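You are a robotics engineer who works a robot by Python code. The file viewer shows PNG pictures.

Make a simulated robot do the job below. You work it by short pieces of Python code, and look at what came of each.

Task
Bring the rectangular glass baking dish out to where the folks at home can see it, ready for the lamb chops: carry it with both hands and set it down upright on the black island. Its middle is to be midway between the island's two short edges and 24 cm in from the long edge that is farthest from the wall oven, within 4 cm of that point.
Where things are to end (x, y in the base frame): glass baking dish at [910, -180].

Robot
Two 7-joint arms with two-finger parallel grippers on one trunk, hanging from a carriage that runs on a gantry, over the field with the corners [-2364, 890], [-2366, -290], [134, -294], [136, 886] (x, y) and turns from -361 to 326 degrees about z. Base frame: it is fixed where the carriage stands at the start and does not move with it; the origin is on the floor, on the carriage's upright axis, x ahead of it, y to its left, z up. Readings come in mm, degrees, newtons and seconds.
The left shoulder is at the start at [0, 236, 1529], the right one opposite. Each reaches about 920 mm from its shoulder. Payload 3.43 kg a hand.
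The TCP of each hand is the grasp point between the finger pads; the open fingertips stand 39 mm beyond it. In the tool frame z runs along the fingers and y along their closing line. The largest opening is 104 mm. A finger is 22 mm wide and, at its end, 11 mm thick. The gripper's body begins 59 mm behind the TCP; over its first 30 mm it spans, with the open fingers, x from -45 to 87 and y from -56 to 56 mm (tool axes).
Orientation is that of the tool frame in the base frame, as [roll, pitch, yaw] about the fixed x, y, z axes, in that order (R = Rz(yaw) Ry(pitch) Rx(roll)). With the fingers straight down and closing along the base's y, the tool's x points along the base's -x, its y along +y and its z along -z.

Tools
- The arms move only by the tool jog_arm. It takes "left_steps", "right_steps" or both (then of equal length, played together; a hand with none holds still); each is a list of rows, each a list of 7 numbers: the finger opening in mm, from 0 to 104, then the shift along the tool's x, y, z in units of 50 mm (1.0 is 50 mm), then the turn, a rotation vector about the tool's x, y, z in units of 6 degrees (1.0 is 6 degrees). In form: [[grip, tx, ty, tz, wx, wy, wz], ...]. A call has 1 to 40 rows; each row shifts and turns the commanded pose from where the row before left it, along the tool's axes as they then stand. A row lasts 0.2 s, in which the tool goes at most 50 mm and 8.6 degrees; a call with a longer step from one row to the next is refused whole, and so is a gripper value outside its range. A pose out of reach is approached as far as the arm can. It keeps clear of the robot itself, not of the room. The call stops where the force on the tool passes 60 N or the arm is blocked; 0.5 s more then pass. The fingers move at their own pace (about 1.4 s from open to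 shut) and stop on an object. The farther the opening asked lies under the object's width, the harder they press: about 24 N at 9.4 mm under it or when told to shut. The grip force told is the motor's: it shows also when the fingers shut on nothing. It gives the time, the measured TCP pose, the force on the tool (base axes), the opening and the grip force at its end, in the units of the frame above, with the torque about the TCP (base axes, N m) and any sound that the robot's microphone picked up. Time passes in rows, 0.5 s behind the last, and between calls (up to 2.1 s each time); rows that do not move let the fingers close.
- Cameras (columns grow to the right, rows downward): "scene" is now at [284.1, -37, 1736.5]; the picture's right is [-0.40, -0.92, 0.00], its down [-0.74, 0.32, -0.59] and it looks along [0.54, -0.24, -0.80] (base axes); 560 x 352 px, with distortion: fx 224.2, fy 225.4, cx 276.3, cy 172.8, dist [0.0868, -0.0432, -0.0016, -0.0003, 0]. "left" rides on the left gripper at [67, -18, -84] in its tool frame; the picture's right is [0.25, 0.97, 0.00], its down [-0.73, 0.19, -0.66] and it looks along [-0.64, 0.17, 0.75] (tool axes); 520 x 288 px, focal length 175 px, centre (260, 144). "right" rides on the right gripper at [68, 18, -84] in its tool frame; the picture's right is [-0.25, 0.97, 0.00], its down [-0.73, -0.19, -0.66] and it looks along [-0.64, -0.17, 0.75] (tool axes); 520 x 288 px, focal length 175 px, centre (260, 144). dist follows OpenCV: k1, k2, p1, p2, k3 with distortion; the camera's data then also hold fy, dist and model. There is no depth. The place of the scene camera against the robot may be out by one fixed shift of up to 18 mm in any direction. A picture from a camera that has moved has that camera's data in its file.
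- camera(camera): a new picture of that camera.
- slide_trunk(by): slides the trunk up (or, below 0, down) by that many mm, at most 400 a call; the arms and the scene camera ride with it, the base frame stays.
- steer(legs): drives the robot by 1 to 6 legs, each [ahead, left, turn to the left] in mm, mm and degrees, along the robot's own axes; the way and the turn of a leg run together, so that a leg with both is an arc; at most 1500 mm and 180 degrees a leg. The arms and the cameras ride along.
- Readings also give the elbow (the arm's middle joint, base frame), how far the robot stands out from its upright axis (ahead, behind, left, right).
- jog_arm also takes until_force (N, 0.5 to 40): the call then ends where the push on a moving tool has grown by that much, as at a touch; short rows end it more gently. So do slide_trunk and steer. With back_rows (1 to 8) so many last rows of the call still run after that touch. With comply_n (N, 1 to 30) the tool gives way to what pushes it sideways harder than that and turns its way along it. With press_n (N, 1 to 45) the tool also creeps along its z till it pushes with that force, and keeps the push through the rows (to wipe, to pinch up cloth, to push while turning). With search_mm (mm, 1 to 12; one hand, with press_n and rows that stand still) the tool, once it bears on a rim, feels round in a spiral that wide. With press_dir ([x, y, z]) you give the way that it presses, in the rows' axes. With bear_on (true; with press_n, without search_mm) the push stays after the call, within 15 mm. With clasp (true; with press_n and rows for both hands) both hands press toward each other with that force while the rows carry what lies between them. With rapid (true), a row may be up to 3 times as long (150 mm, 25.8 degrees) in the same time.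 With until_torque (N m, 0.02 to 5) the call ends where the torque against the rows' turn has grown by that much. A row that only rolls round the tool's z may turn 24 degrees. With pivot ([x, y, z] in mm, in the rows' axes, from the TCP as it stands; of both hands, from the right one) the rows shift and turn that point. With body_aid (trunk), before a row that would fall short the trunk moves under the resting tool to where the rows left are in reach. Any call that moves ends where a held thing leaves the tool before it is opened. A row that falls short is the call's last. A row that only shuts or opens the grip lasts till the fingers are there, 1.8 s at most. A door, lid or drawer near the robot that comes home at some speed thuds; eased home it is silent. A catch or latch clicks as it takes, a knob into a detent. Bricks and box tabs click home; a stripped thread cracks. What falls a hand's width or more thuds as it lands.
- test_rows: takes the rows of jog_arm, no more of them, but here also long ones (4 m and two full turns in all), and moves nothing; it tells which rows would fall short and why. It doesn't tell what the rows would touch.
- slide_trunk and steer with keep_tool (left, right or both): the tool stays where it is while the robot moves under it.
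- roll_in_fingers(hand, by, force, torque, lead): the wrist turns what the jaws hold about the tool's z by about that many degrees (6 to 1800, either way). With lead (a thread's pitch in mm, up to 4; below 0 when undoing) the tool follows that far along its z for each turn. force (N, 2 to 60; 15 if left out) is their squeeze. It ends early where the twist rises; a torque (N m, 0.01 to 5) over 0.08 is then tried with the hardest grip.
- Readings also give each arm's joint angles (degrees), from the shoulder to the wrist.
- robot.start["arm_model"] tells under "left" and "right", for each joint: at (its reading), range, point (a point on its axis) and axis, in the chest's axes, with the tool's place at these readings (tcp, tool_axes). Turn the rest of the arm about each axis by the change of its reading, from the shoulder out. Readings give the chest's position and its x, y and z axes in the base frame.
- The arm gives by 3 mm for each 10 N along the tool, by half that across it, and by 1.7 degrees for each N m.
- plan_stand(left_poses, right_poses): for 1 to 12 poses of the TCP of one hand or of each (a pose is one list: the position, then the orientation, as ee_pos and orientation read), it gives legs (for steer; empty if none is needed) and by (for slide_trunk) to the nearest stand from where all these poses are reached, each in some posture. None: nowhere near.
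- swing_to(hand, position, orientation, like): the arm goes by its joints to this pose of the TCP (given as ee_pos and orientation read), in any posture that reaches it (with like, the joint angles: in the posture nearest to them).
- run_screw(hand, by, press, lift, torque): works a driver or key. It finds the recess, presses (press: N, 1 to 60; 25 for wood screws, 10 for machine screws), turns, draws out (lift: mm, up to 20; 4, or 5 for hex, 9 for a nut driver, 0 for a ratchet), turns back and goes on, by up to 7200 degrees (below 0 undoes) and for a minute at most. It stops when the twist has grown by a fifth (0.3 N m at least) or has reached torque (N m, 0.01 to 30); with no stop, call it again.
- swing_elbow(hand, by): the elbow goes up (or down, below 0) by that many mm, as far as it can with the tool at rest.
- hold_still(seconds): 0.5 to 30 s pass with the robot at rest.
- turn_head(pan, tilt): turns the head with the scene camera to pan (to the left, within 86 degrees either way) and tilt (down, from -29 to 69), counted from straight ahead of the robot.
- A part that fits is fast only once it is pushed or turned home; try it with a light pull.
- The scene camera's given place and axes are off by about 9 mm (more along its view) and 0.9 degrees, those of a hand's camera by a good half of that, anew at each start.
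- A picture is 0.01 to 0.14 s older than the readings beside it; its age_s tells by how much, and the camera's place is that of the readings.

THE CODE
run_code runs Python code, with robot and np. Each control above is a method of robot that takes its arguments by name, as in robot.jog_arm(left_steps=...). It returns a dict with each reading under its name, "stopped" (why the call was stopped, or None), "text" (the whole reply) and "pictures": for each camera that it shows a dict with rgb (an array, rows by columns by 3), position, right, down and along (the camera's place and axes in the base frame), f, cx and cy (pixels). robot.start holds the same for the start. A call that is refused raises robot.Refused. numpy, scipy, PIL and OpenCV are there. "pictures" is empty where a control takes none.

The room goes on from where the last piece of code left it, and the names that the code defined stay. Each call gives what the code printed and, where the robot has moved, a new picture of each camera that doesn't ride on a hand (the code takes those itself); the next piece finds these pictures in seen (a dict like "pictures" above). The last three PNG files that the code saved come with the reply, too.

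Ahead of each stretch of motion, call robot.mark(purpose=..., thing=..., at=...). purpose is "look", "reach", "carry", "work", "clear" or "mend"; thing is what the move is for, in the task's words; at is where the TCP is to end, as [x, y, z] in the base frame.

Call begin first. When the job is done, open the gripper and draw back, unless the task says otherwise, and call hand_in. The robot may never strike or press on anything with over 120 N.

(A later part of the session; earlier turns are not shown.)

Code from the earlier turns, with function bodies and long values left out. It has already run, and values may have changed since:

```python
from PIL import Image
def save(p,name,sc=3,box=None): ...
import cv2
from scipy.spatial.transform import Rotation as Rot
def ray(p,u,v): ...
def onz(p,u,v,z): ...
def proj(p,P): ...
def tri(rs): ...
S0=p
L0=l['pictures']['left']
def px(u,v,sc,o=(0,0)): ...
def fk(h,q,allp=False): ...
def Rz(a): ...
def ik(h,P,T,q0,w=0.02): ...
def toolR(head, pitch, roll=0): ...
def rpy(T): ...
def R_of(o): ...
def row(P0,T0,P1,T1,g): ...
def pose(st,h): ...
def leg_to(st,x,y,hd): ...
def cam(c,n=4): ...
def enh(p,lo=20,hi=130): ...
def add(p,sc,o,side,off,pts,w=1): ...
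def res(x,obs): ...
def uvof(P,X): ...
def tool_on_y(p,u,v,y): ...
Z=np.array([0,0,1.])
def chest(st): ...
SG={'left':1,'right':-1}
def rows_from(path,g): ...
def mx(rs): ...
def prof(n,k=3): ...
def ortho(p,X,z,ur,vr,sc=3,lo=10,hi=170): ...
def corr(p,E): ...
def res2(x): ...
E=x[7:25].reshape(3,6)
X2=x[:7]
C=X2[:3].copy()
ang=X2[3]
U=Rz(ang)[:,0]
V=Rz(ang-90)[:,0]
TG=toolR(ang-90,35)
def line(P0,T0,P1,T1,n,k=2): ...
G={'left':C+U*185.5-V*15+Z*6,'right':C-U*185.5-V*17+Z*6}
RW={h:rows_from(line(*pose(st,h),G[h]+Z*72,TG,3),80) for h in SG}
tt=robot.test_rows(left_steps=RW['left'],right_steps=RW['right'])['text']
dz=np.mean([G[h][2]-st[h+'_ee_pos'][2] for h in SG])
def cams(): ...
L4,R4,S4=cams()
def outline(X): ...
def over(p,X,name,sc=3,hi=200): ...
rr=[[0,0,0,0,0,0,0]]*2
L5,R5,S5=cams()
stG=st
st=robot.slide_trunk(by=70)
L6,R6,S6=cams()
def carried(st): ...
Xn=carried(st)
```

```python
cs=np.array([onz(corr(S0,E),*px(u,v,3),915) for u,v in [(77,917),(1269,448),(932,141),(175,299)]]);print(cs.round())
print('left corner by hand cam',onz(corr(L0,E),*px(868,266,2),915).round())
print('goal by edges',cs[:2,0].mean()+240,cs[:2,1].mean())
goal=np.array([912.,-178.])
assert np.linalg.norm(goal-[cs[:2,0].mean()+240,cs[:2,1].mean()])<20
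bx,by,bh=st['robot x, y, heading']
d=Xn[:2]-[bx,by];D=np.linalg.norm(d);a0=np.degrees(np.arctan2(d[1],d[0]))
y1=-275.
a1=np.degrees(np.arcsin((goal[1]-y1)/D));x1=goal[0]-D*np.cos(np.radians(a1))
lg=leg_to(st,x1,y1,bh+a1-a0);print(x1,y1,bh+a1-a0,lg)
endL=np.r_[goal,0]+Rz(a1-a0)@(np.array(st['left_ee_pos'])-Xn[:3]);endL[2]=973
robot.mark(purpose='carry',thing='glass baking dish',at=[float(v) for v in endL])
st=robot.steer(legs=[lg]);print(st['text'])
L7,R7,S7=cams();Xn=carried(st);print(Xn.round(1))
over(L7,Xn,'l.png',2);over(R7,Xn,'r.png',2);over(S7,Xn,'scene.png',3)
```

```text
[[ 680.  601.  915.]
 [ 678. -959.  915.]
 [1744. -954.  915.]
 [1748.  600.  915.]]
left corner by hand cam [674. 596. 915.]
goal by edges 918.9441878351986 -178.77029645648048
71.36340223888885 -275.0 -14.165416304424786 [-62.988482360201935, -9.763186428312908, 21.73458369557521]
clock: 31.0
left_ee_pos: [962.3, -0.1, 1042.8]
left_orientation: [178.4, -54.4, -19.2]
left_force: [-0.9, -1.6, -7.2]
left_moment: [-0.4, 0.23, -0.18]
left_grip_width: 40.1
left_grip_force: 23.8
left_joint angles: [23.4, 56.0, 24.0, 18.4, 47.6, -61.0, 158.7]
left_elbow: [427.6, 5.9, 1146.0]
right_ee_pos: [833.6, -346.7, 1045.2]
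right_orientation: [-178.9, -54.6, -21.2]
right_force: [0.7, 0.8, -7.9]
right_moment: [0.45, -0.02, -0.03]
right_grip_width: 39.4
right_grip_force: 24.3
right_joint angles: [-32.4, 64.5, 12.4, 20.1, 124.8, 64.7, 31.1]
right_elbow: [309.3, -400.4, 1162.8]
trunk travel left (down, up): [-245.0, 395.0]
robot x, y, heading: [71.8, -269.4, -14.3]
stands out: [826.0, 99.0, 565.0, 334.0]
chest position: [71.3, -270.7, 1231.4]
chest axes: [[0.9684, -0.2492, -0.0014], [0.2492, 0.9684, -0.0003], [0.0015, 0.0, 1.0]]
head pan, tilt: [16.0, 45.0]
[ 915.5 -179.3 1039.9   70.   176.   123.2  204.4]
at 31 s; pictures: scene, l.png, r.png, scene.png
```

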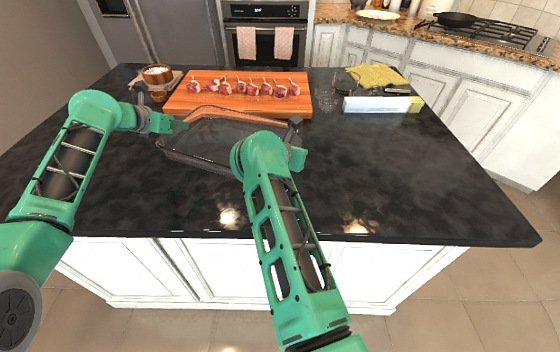

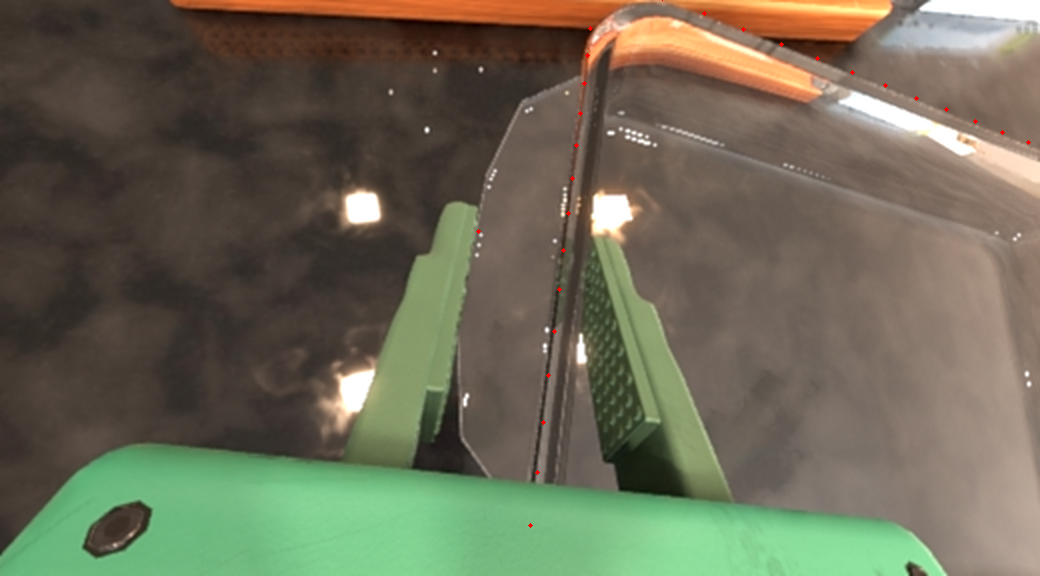

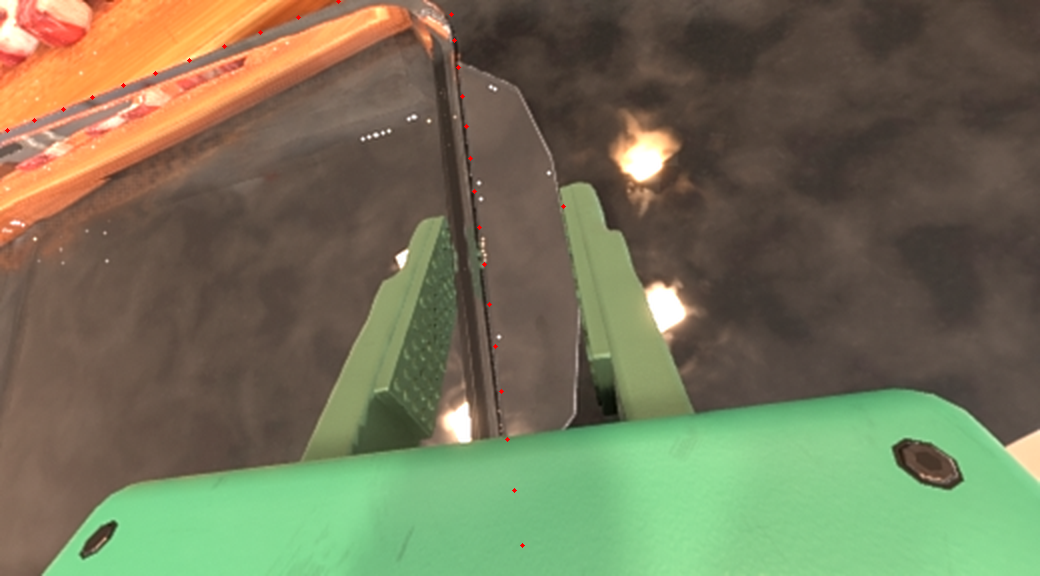

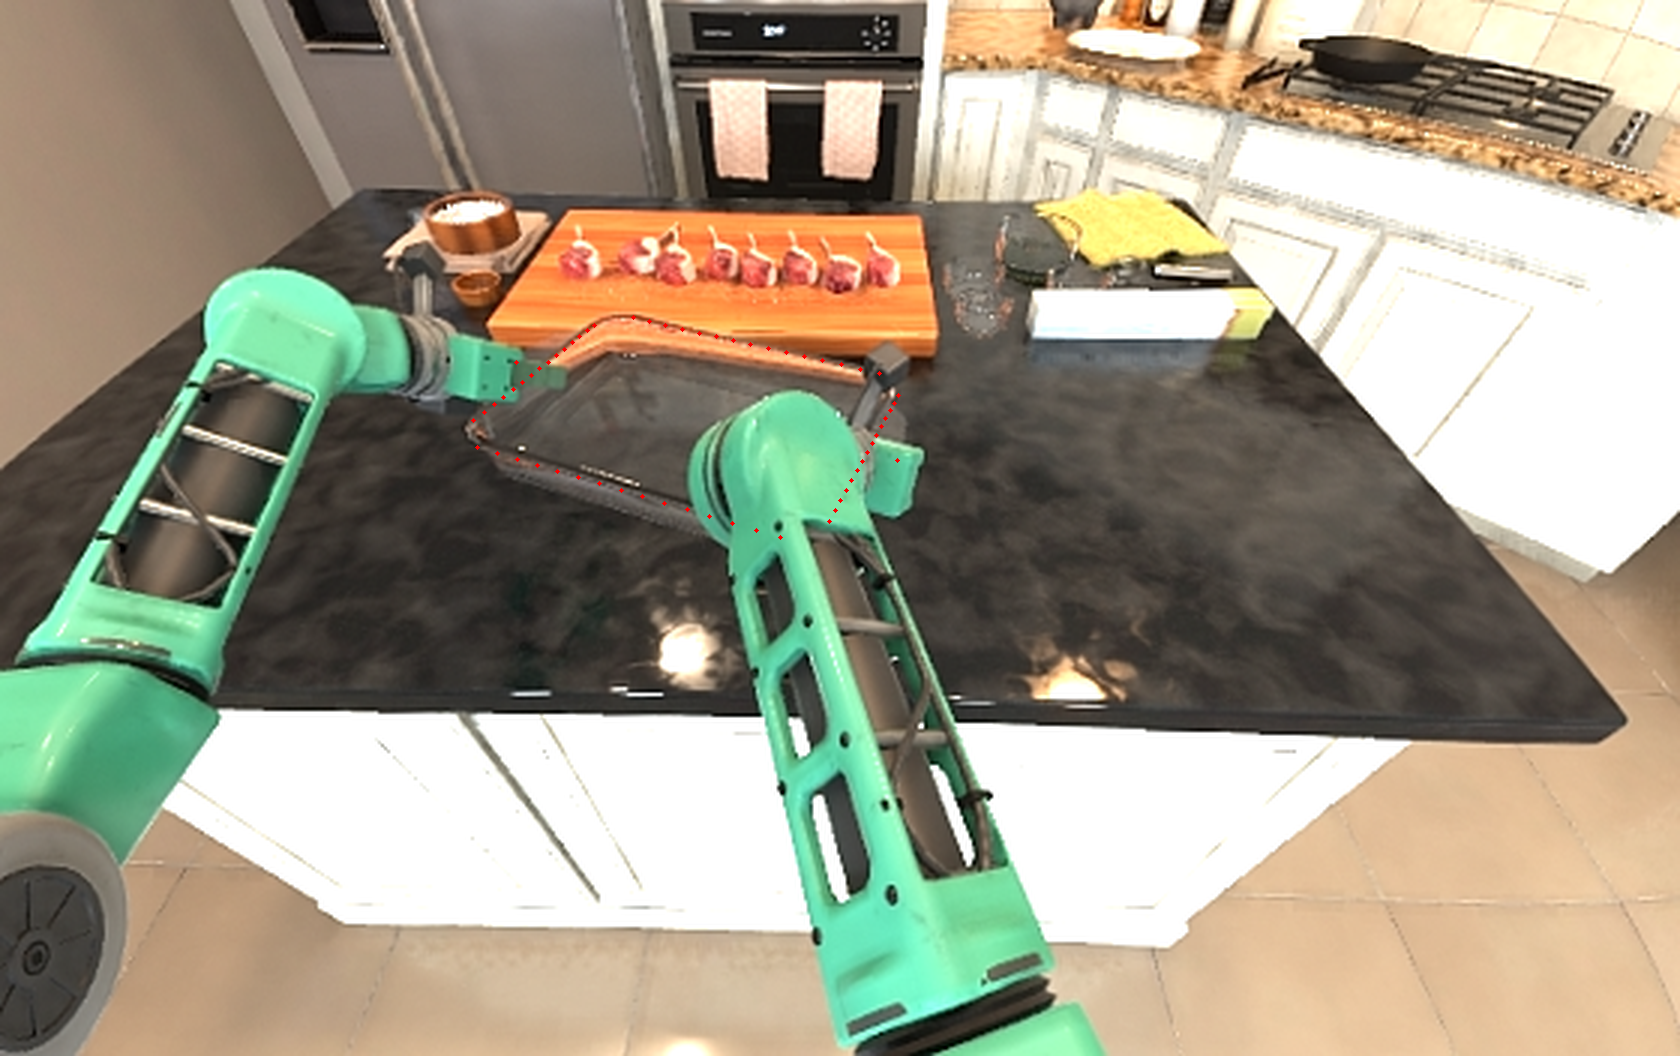

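```python
st=robot.slide_trunk(by=-71,until_force=6);print(st['text'])
Xn=carried(st);print(Xn.round(1))
```

```text
clock: 36.4
left_ee_pos: [961.9, 0.5, 974.6]
left_orientation: [177.8, -55.0, -18.7]
left_force: [2.3, 2.3, -3.5]
left_moment: [-0.35, 0.25, 0.03]
left_grip_width: 39.6
left_grip_force: 24.1
left_joint angles: [23.5, 54.9, 25.4, 18.3, 48.1, -61.1, 158.6]
left_elbow: [425.9, 3.7, 1078.2]
right_ee_pos: [834.6, -346.8, 976.5]
right_orientation: [-178.2, -54.7, -21.6]
right_force: [0.2, -1.9, -6.6]
right_moment: [0.25, -0.11, 0.01]
right_grip_width: 39.4
right_grip_force: 24.1
right_joint angles: [-32.3, 63.6, 12.2, 22.0, 125.4, 65.2, 30.2]
right_elbow: [307.1, -404.4, 1084.9]
trunk travel left (down, up): [-175.0, 465.0]
robot x, y, heading: [71.7, -269.4, -14.3]
stands out: [825.0, 98.0, 566.0, 334.0]
chest position: [71.8, -271.2, 1161.3]
chest axes: [[0.9685, -0.2491, -0.0006], [0.2491, 0.9685, -0.0001], [0.0006, 0.0, 1.0]]
head pan, tilt: [16.0, 45.0]
stopped: the force on the tool changed by as much as was asked; the commanded pose is now the measured one
[ 915.8 -178.9  971.4   70.3  176.   123.2  204.4]
at 36 s; pictures: scene
```

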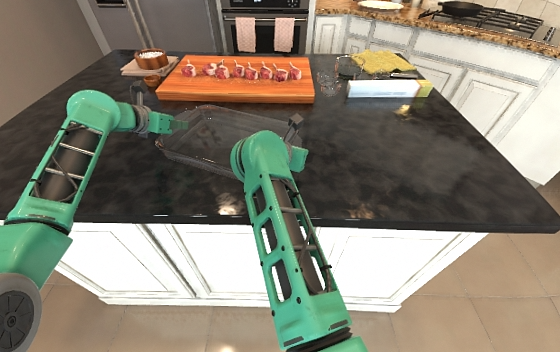

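```python
RW={}
for h in SG:
    P0,T0=pose(st,h);RW[h]=[row(P0,T0,P0-Z*2,T0,0)]
st=robot.jog_arm(left_steps=RW['left'],right_steps=RW['right'])
print([(st[h+'_ee_pos'],st[h+'_force']) for h in SG]);Xf=carried(st);print(Xf.round(1))
if st['left_force'][2]+st['right_force'][2]>-6:
    robot.mark(purpose='clear',thing='glass baking dish',at=[962.,0.,1113.])
    rr=[[76,0,0,0,0,0,0]]
    st=robot.jog_arm(left_steps=rr,right_steps=rr);print(st['text'])
Xf[2]=X2[2]
L8,R8,S8=cams()
over(L8,Xf,'l.png',2);over(R8,Xf,'r.png',2)
```

```text
[([961.9, 0.5, 974.6], [0.2, 1.8, -1.3]), ([834.6, -346.8, 976.5], [-2.2, -1.7, -3.4])]
[ 915.8 -178.9  971.4   70.3  176.   123.2  204.4]
clock: 39.2
left_ee_pos: [964.2, -1.5, 974.7]
left_orientation: [177.7, -55.1, -18.7]
left_force: [0.7, 0.4, -0.8]
left_mean force: [0.31, 0.35, -0.5]
left_moment: [0.01, 0.02, -0.04]
left_grip_width: 76.3
left_grip_force: 0.0
left_joint angles: [23.4, 55.4, 25.0, 18.0, 48.0, -60.8, 158.6]
left_elbow: [426.9, 4.4, 1080.0]
right_ee_pos: [834.9, -347.0, 977.0]
right_orientation: [-178.2, -54.7, -21.6]
right_force: [0.0, -0.6, 0.3]
right_mean force: [-0.51, -0.47, -0.99]
right_moment: [-0.01, -0.01, -0.02]
right_grip_width: 75.8
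right_grip_force: 0.0
right_joint angles: [-32.2, 63.6, 12.2, 22.1, 125.6, 65.2, 30.0]
right_elbow: [310.5, -409.2, 1087.3]
left joints allow a turn about the tool's z of: [330.0, -20.0]
right joints allow a turn about the tool's z of: [140.0, -210.0]
trunk travel left (down, up): [-175.0, 465.0]
robot x, y, heading: [71.7, -269.4, -14.3]
stands out: [835.0, 98.0, 565.0, 334.0]
chest position: [73.1, -271.3, 1161.5]
chest axes: [[0.9685, -0.2491, 0.0001], [0.2491, 0.9685, 0.0], [-0.0001, 0.0001, 1.0]]
head pan, tilt: [16.0, 45.0]
at 39 s; pictures: scene, l.png, r.png
```

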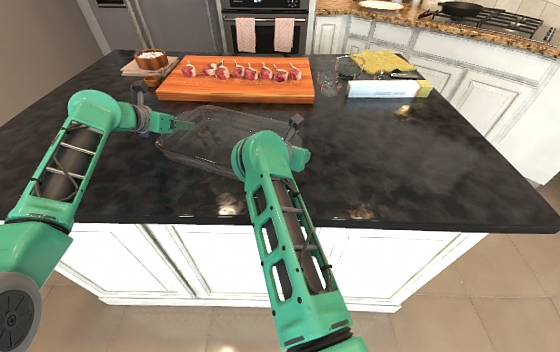

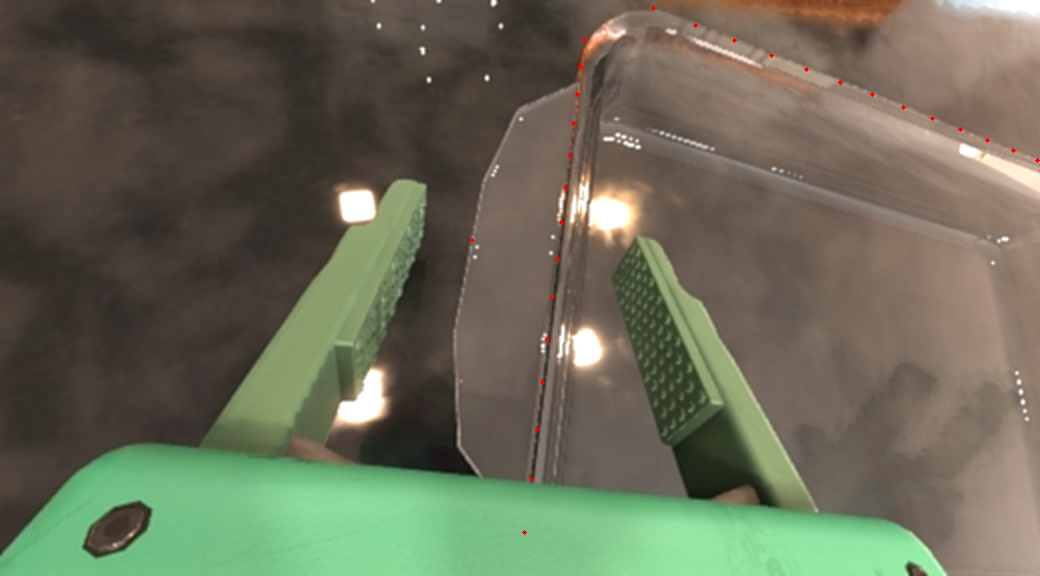

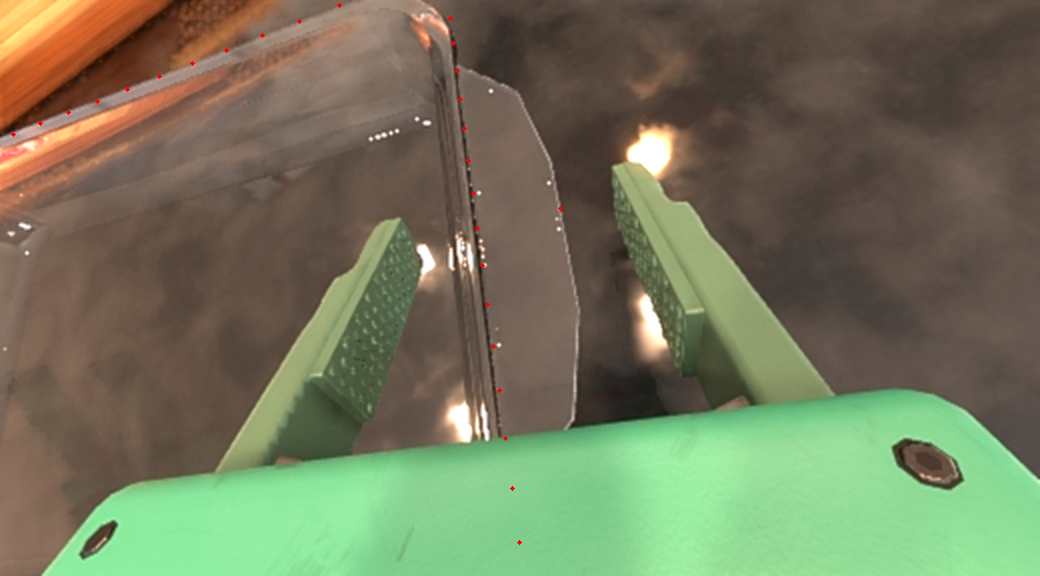

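```python
robot.mark(purpose='clear',thing='glass baking dish',at=[964.,-1.,1165.])
st=robot.slide_trunk(by=190);print(st['text'])
L9,R9,S9=cams()
over(L9,Xf,'l.png',2);over(R9,Xf,'r.png',2);over(S9,Xf,'scene.png',3,hi=230)
```

```text
clock: 42.2
left_ee_pos: [962.8, -2.0, 1163.8]
left_orientation: [177.8, -55.1, -18.6]
left_force: [0.7, 0.8, 0.8]
left_moment: [-0.02, 0.03, -0.01]
left_grip_width: 76.3
left_grip_force: 0.0
left_joint angles: [23.4, 55.2, 25.9, 17.3, 48.1, -60.8, 158.5]
left_elbow: [425.8, 6.0, 1268.8]
right_ee_pos: [834.8, -348.0, 1166.7]
right_orientation: [-178.2, -54.7, -21.5]
right_force: [-0.6, 0.0, -0.8]
right_moment: [-0.01, 0.04, 0.0]
right_grip_width: 75.8
right_grip_force: 0.0
right_joint angles: [-32.2, 63.9, 12.5, 21.4, 125.6, 65.1, 30.1]
right_elbow: [310.8, -407.9, 1279.1]
trunk travel left (down, up): [-365.0, 275.0]
robot x, y, heading: [71.6, -269.4, -14.3]
stands out: [834.0, 98.0, 565.0, 334.0]
chest position: [72.1, -271.5, 1349.6]
chest axes: [[0.9685, -0.2491, 0.0], [0.2491, 0.9685, 0.0], [0.0, 0.0, 1.0]]
head pan, tilt: [16.0, 45.0]
at 42 s; pictures: scene, l.png, r.png, scene.png
```

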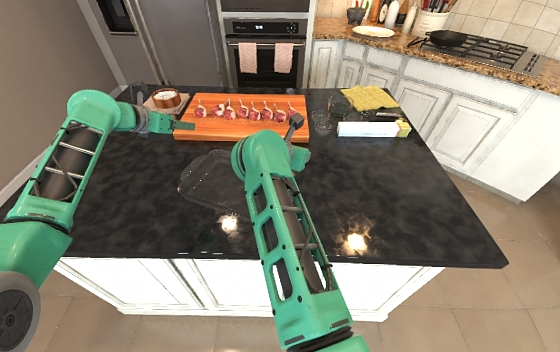

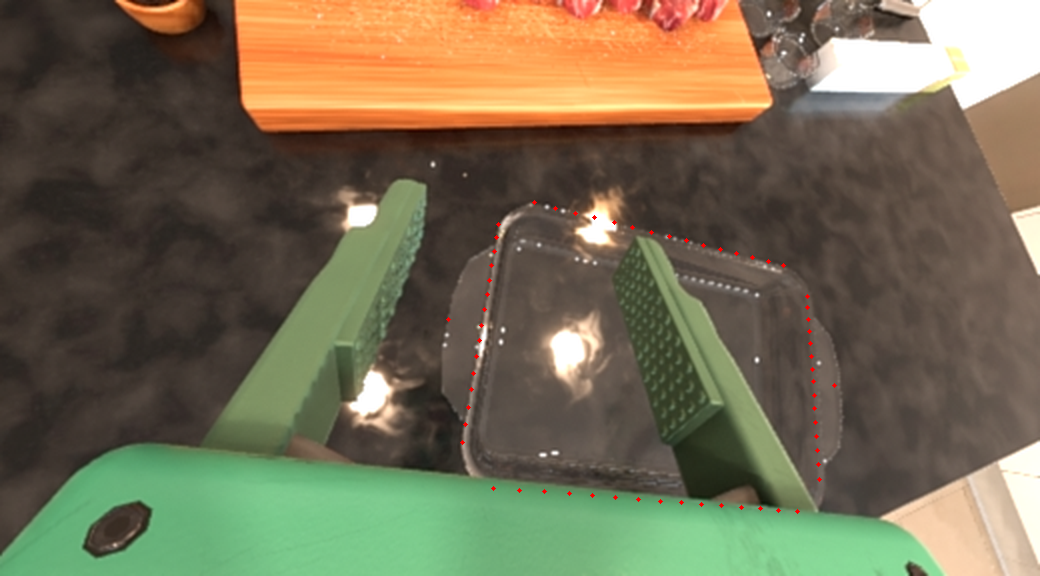

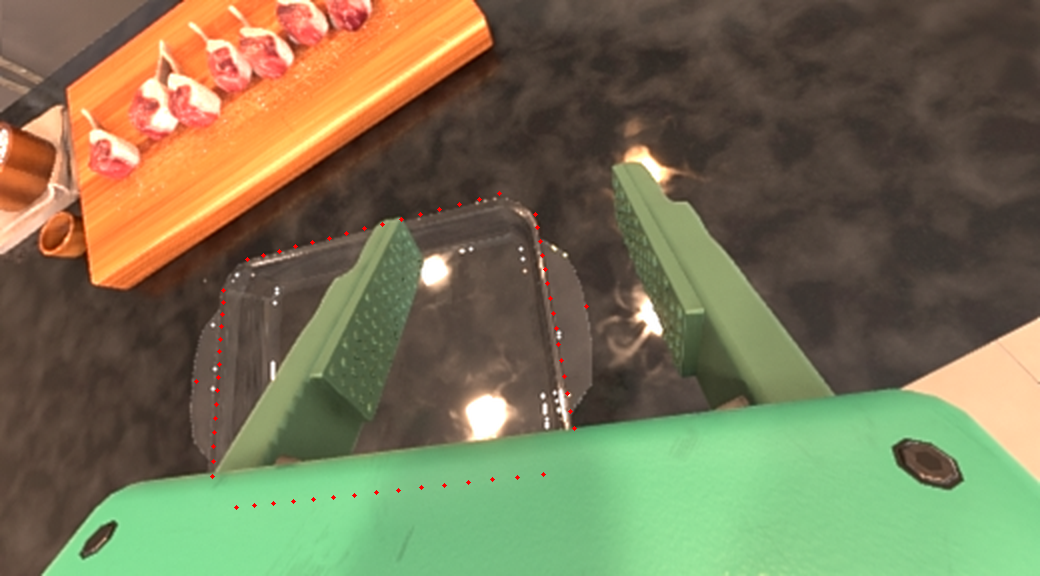

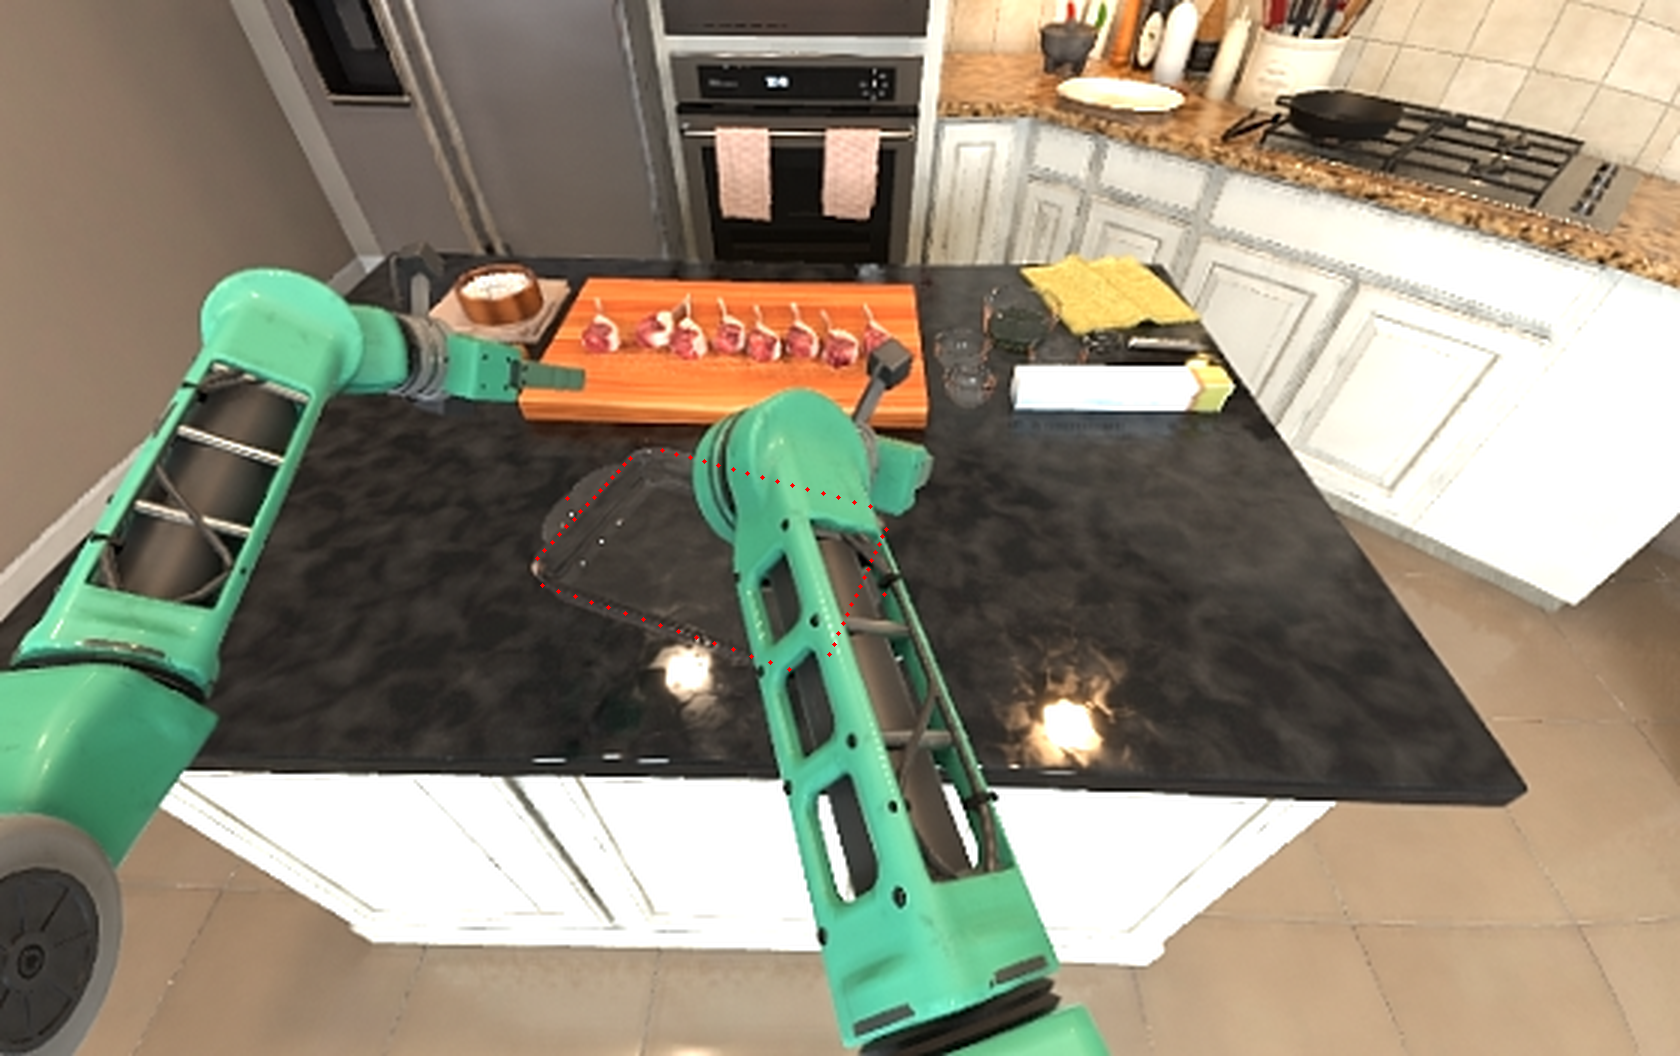

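Request:
hand_in()

```text
Handed in.
```

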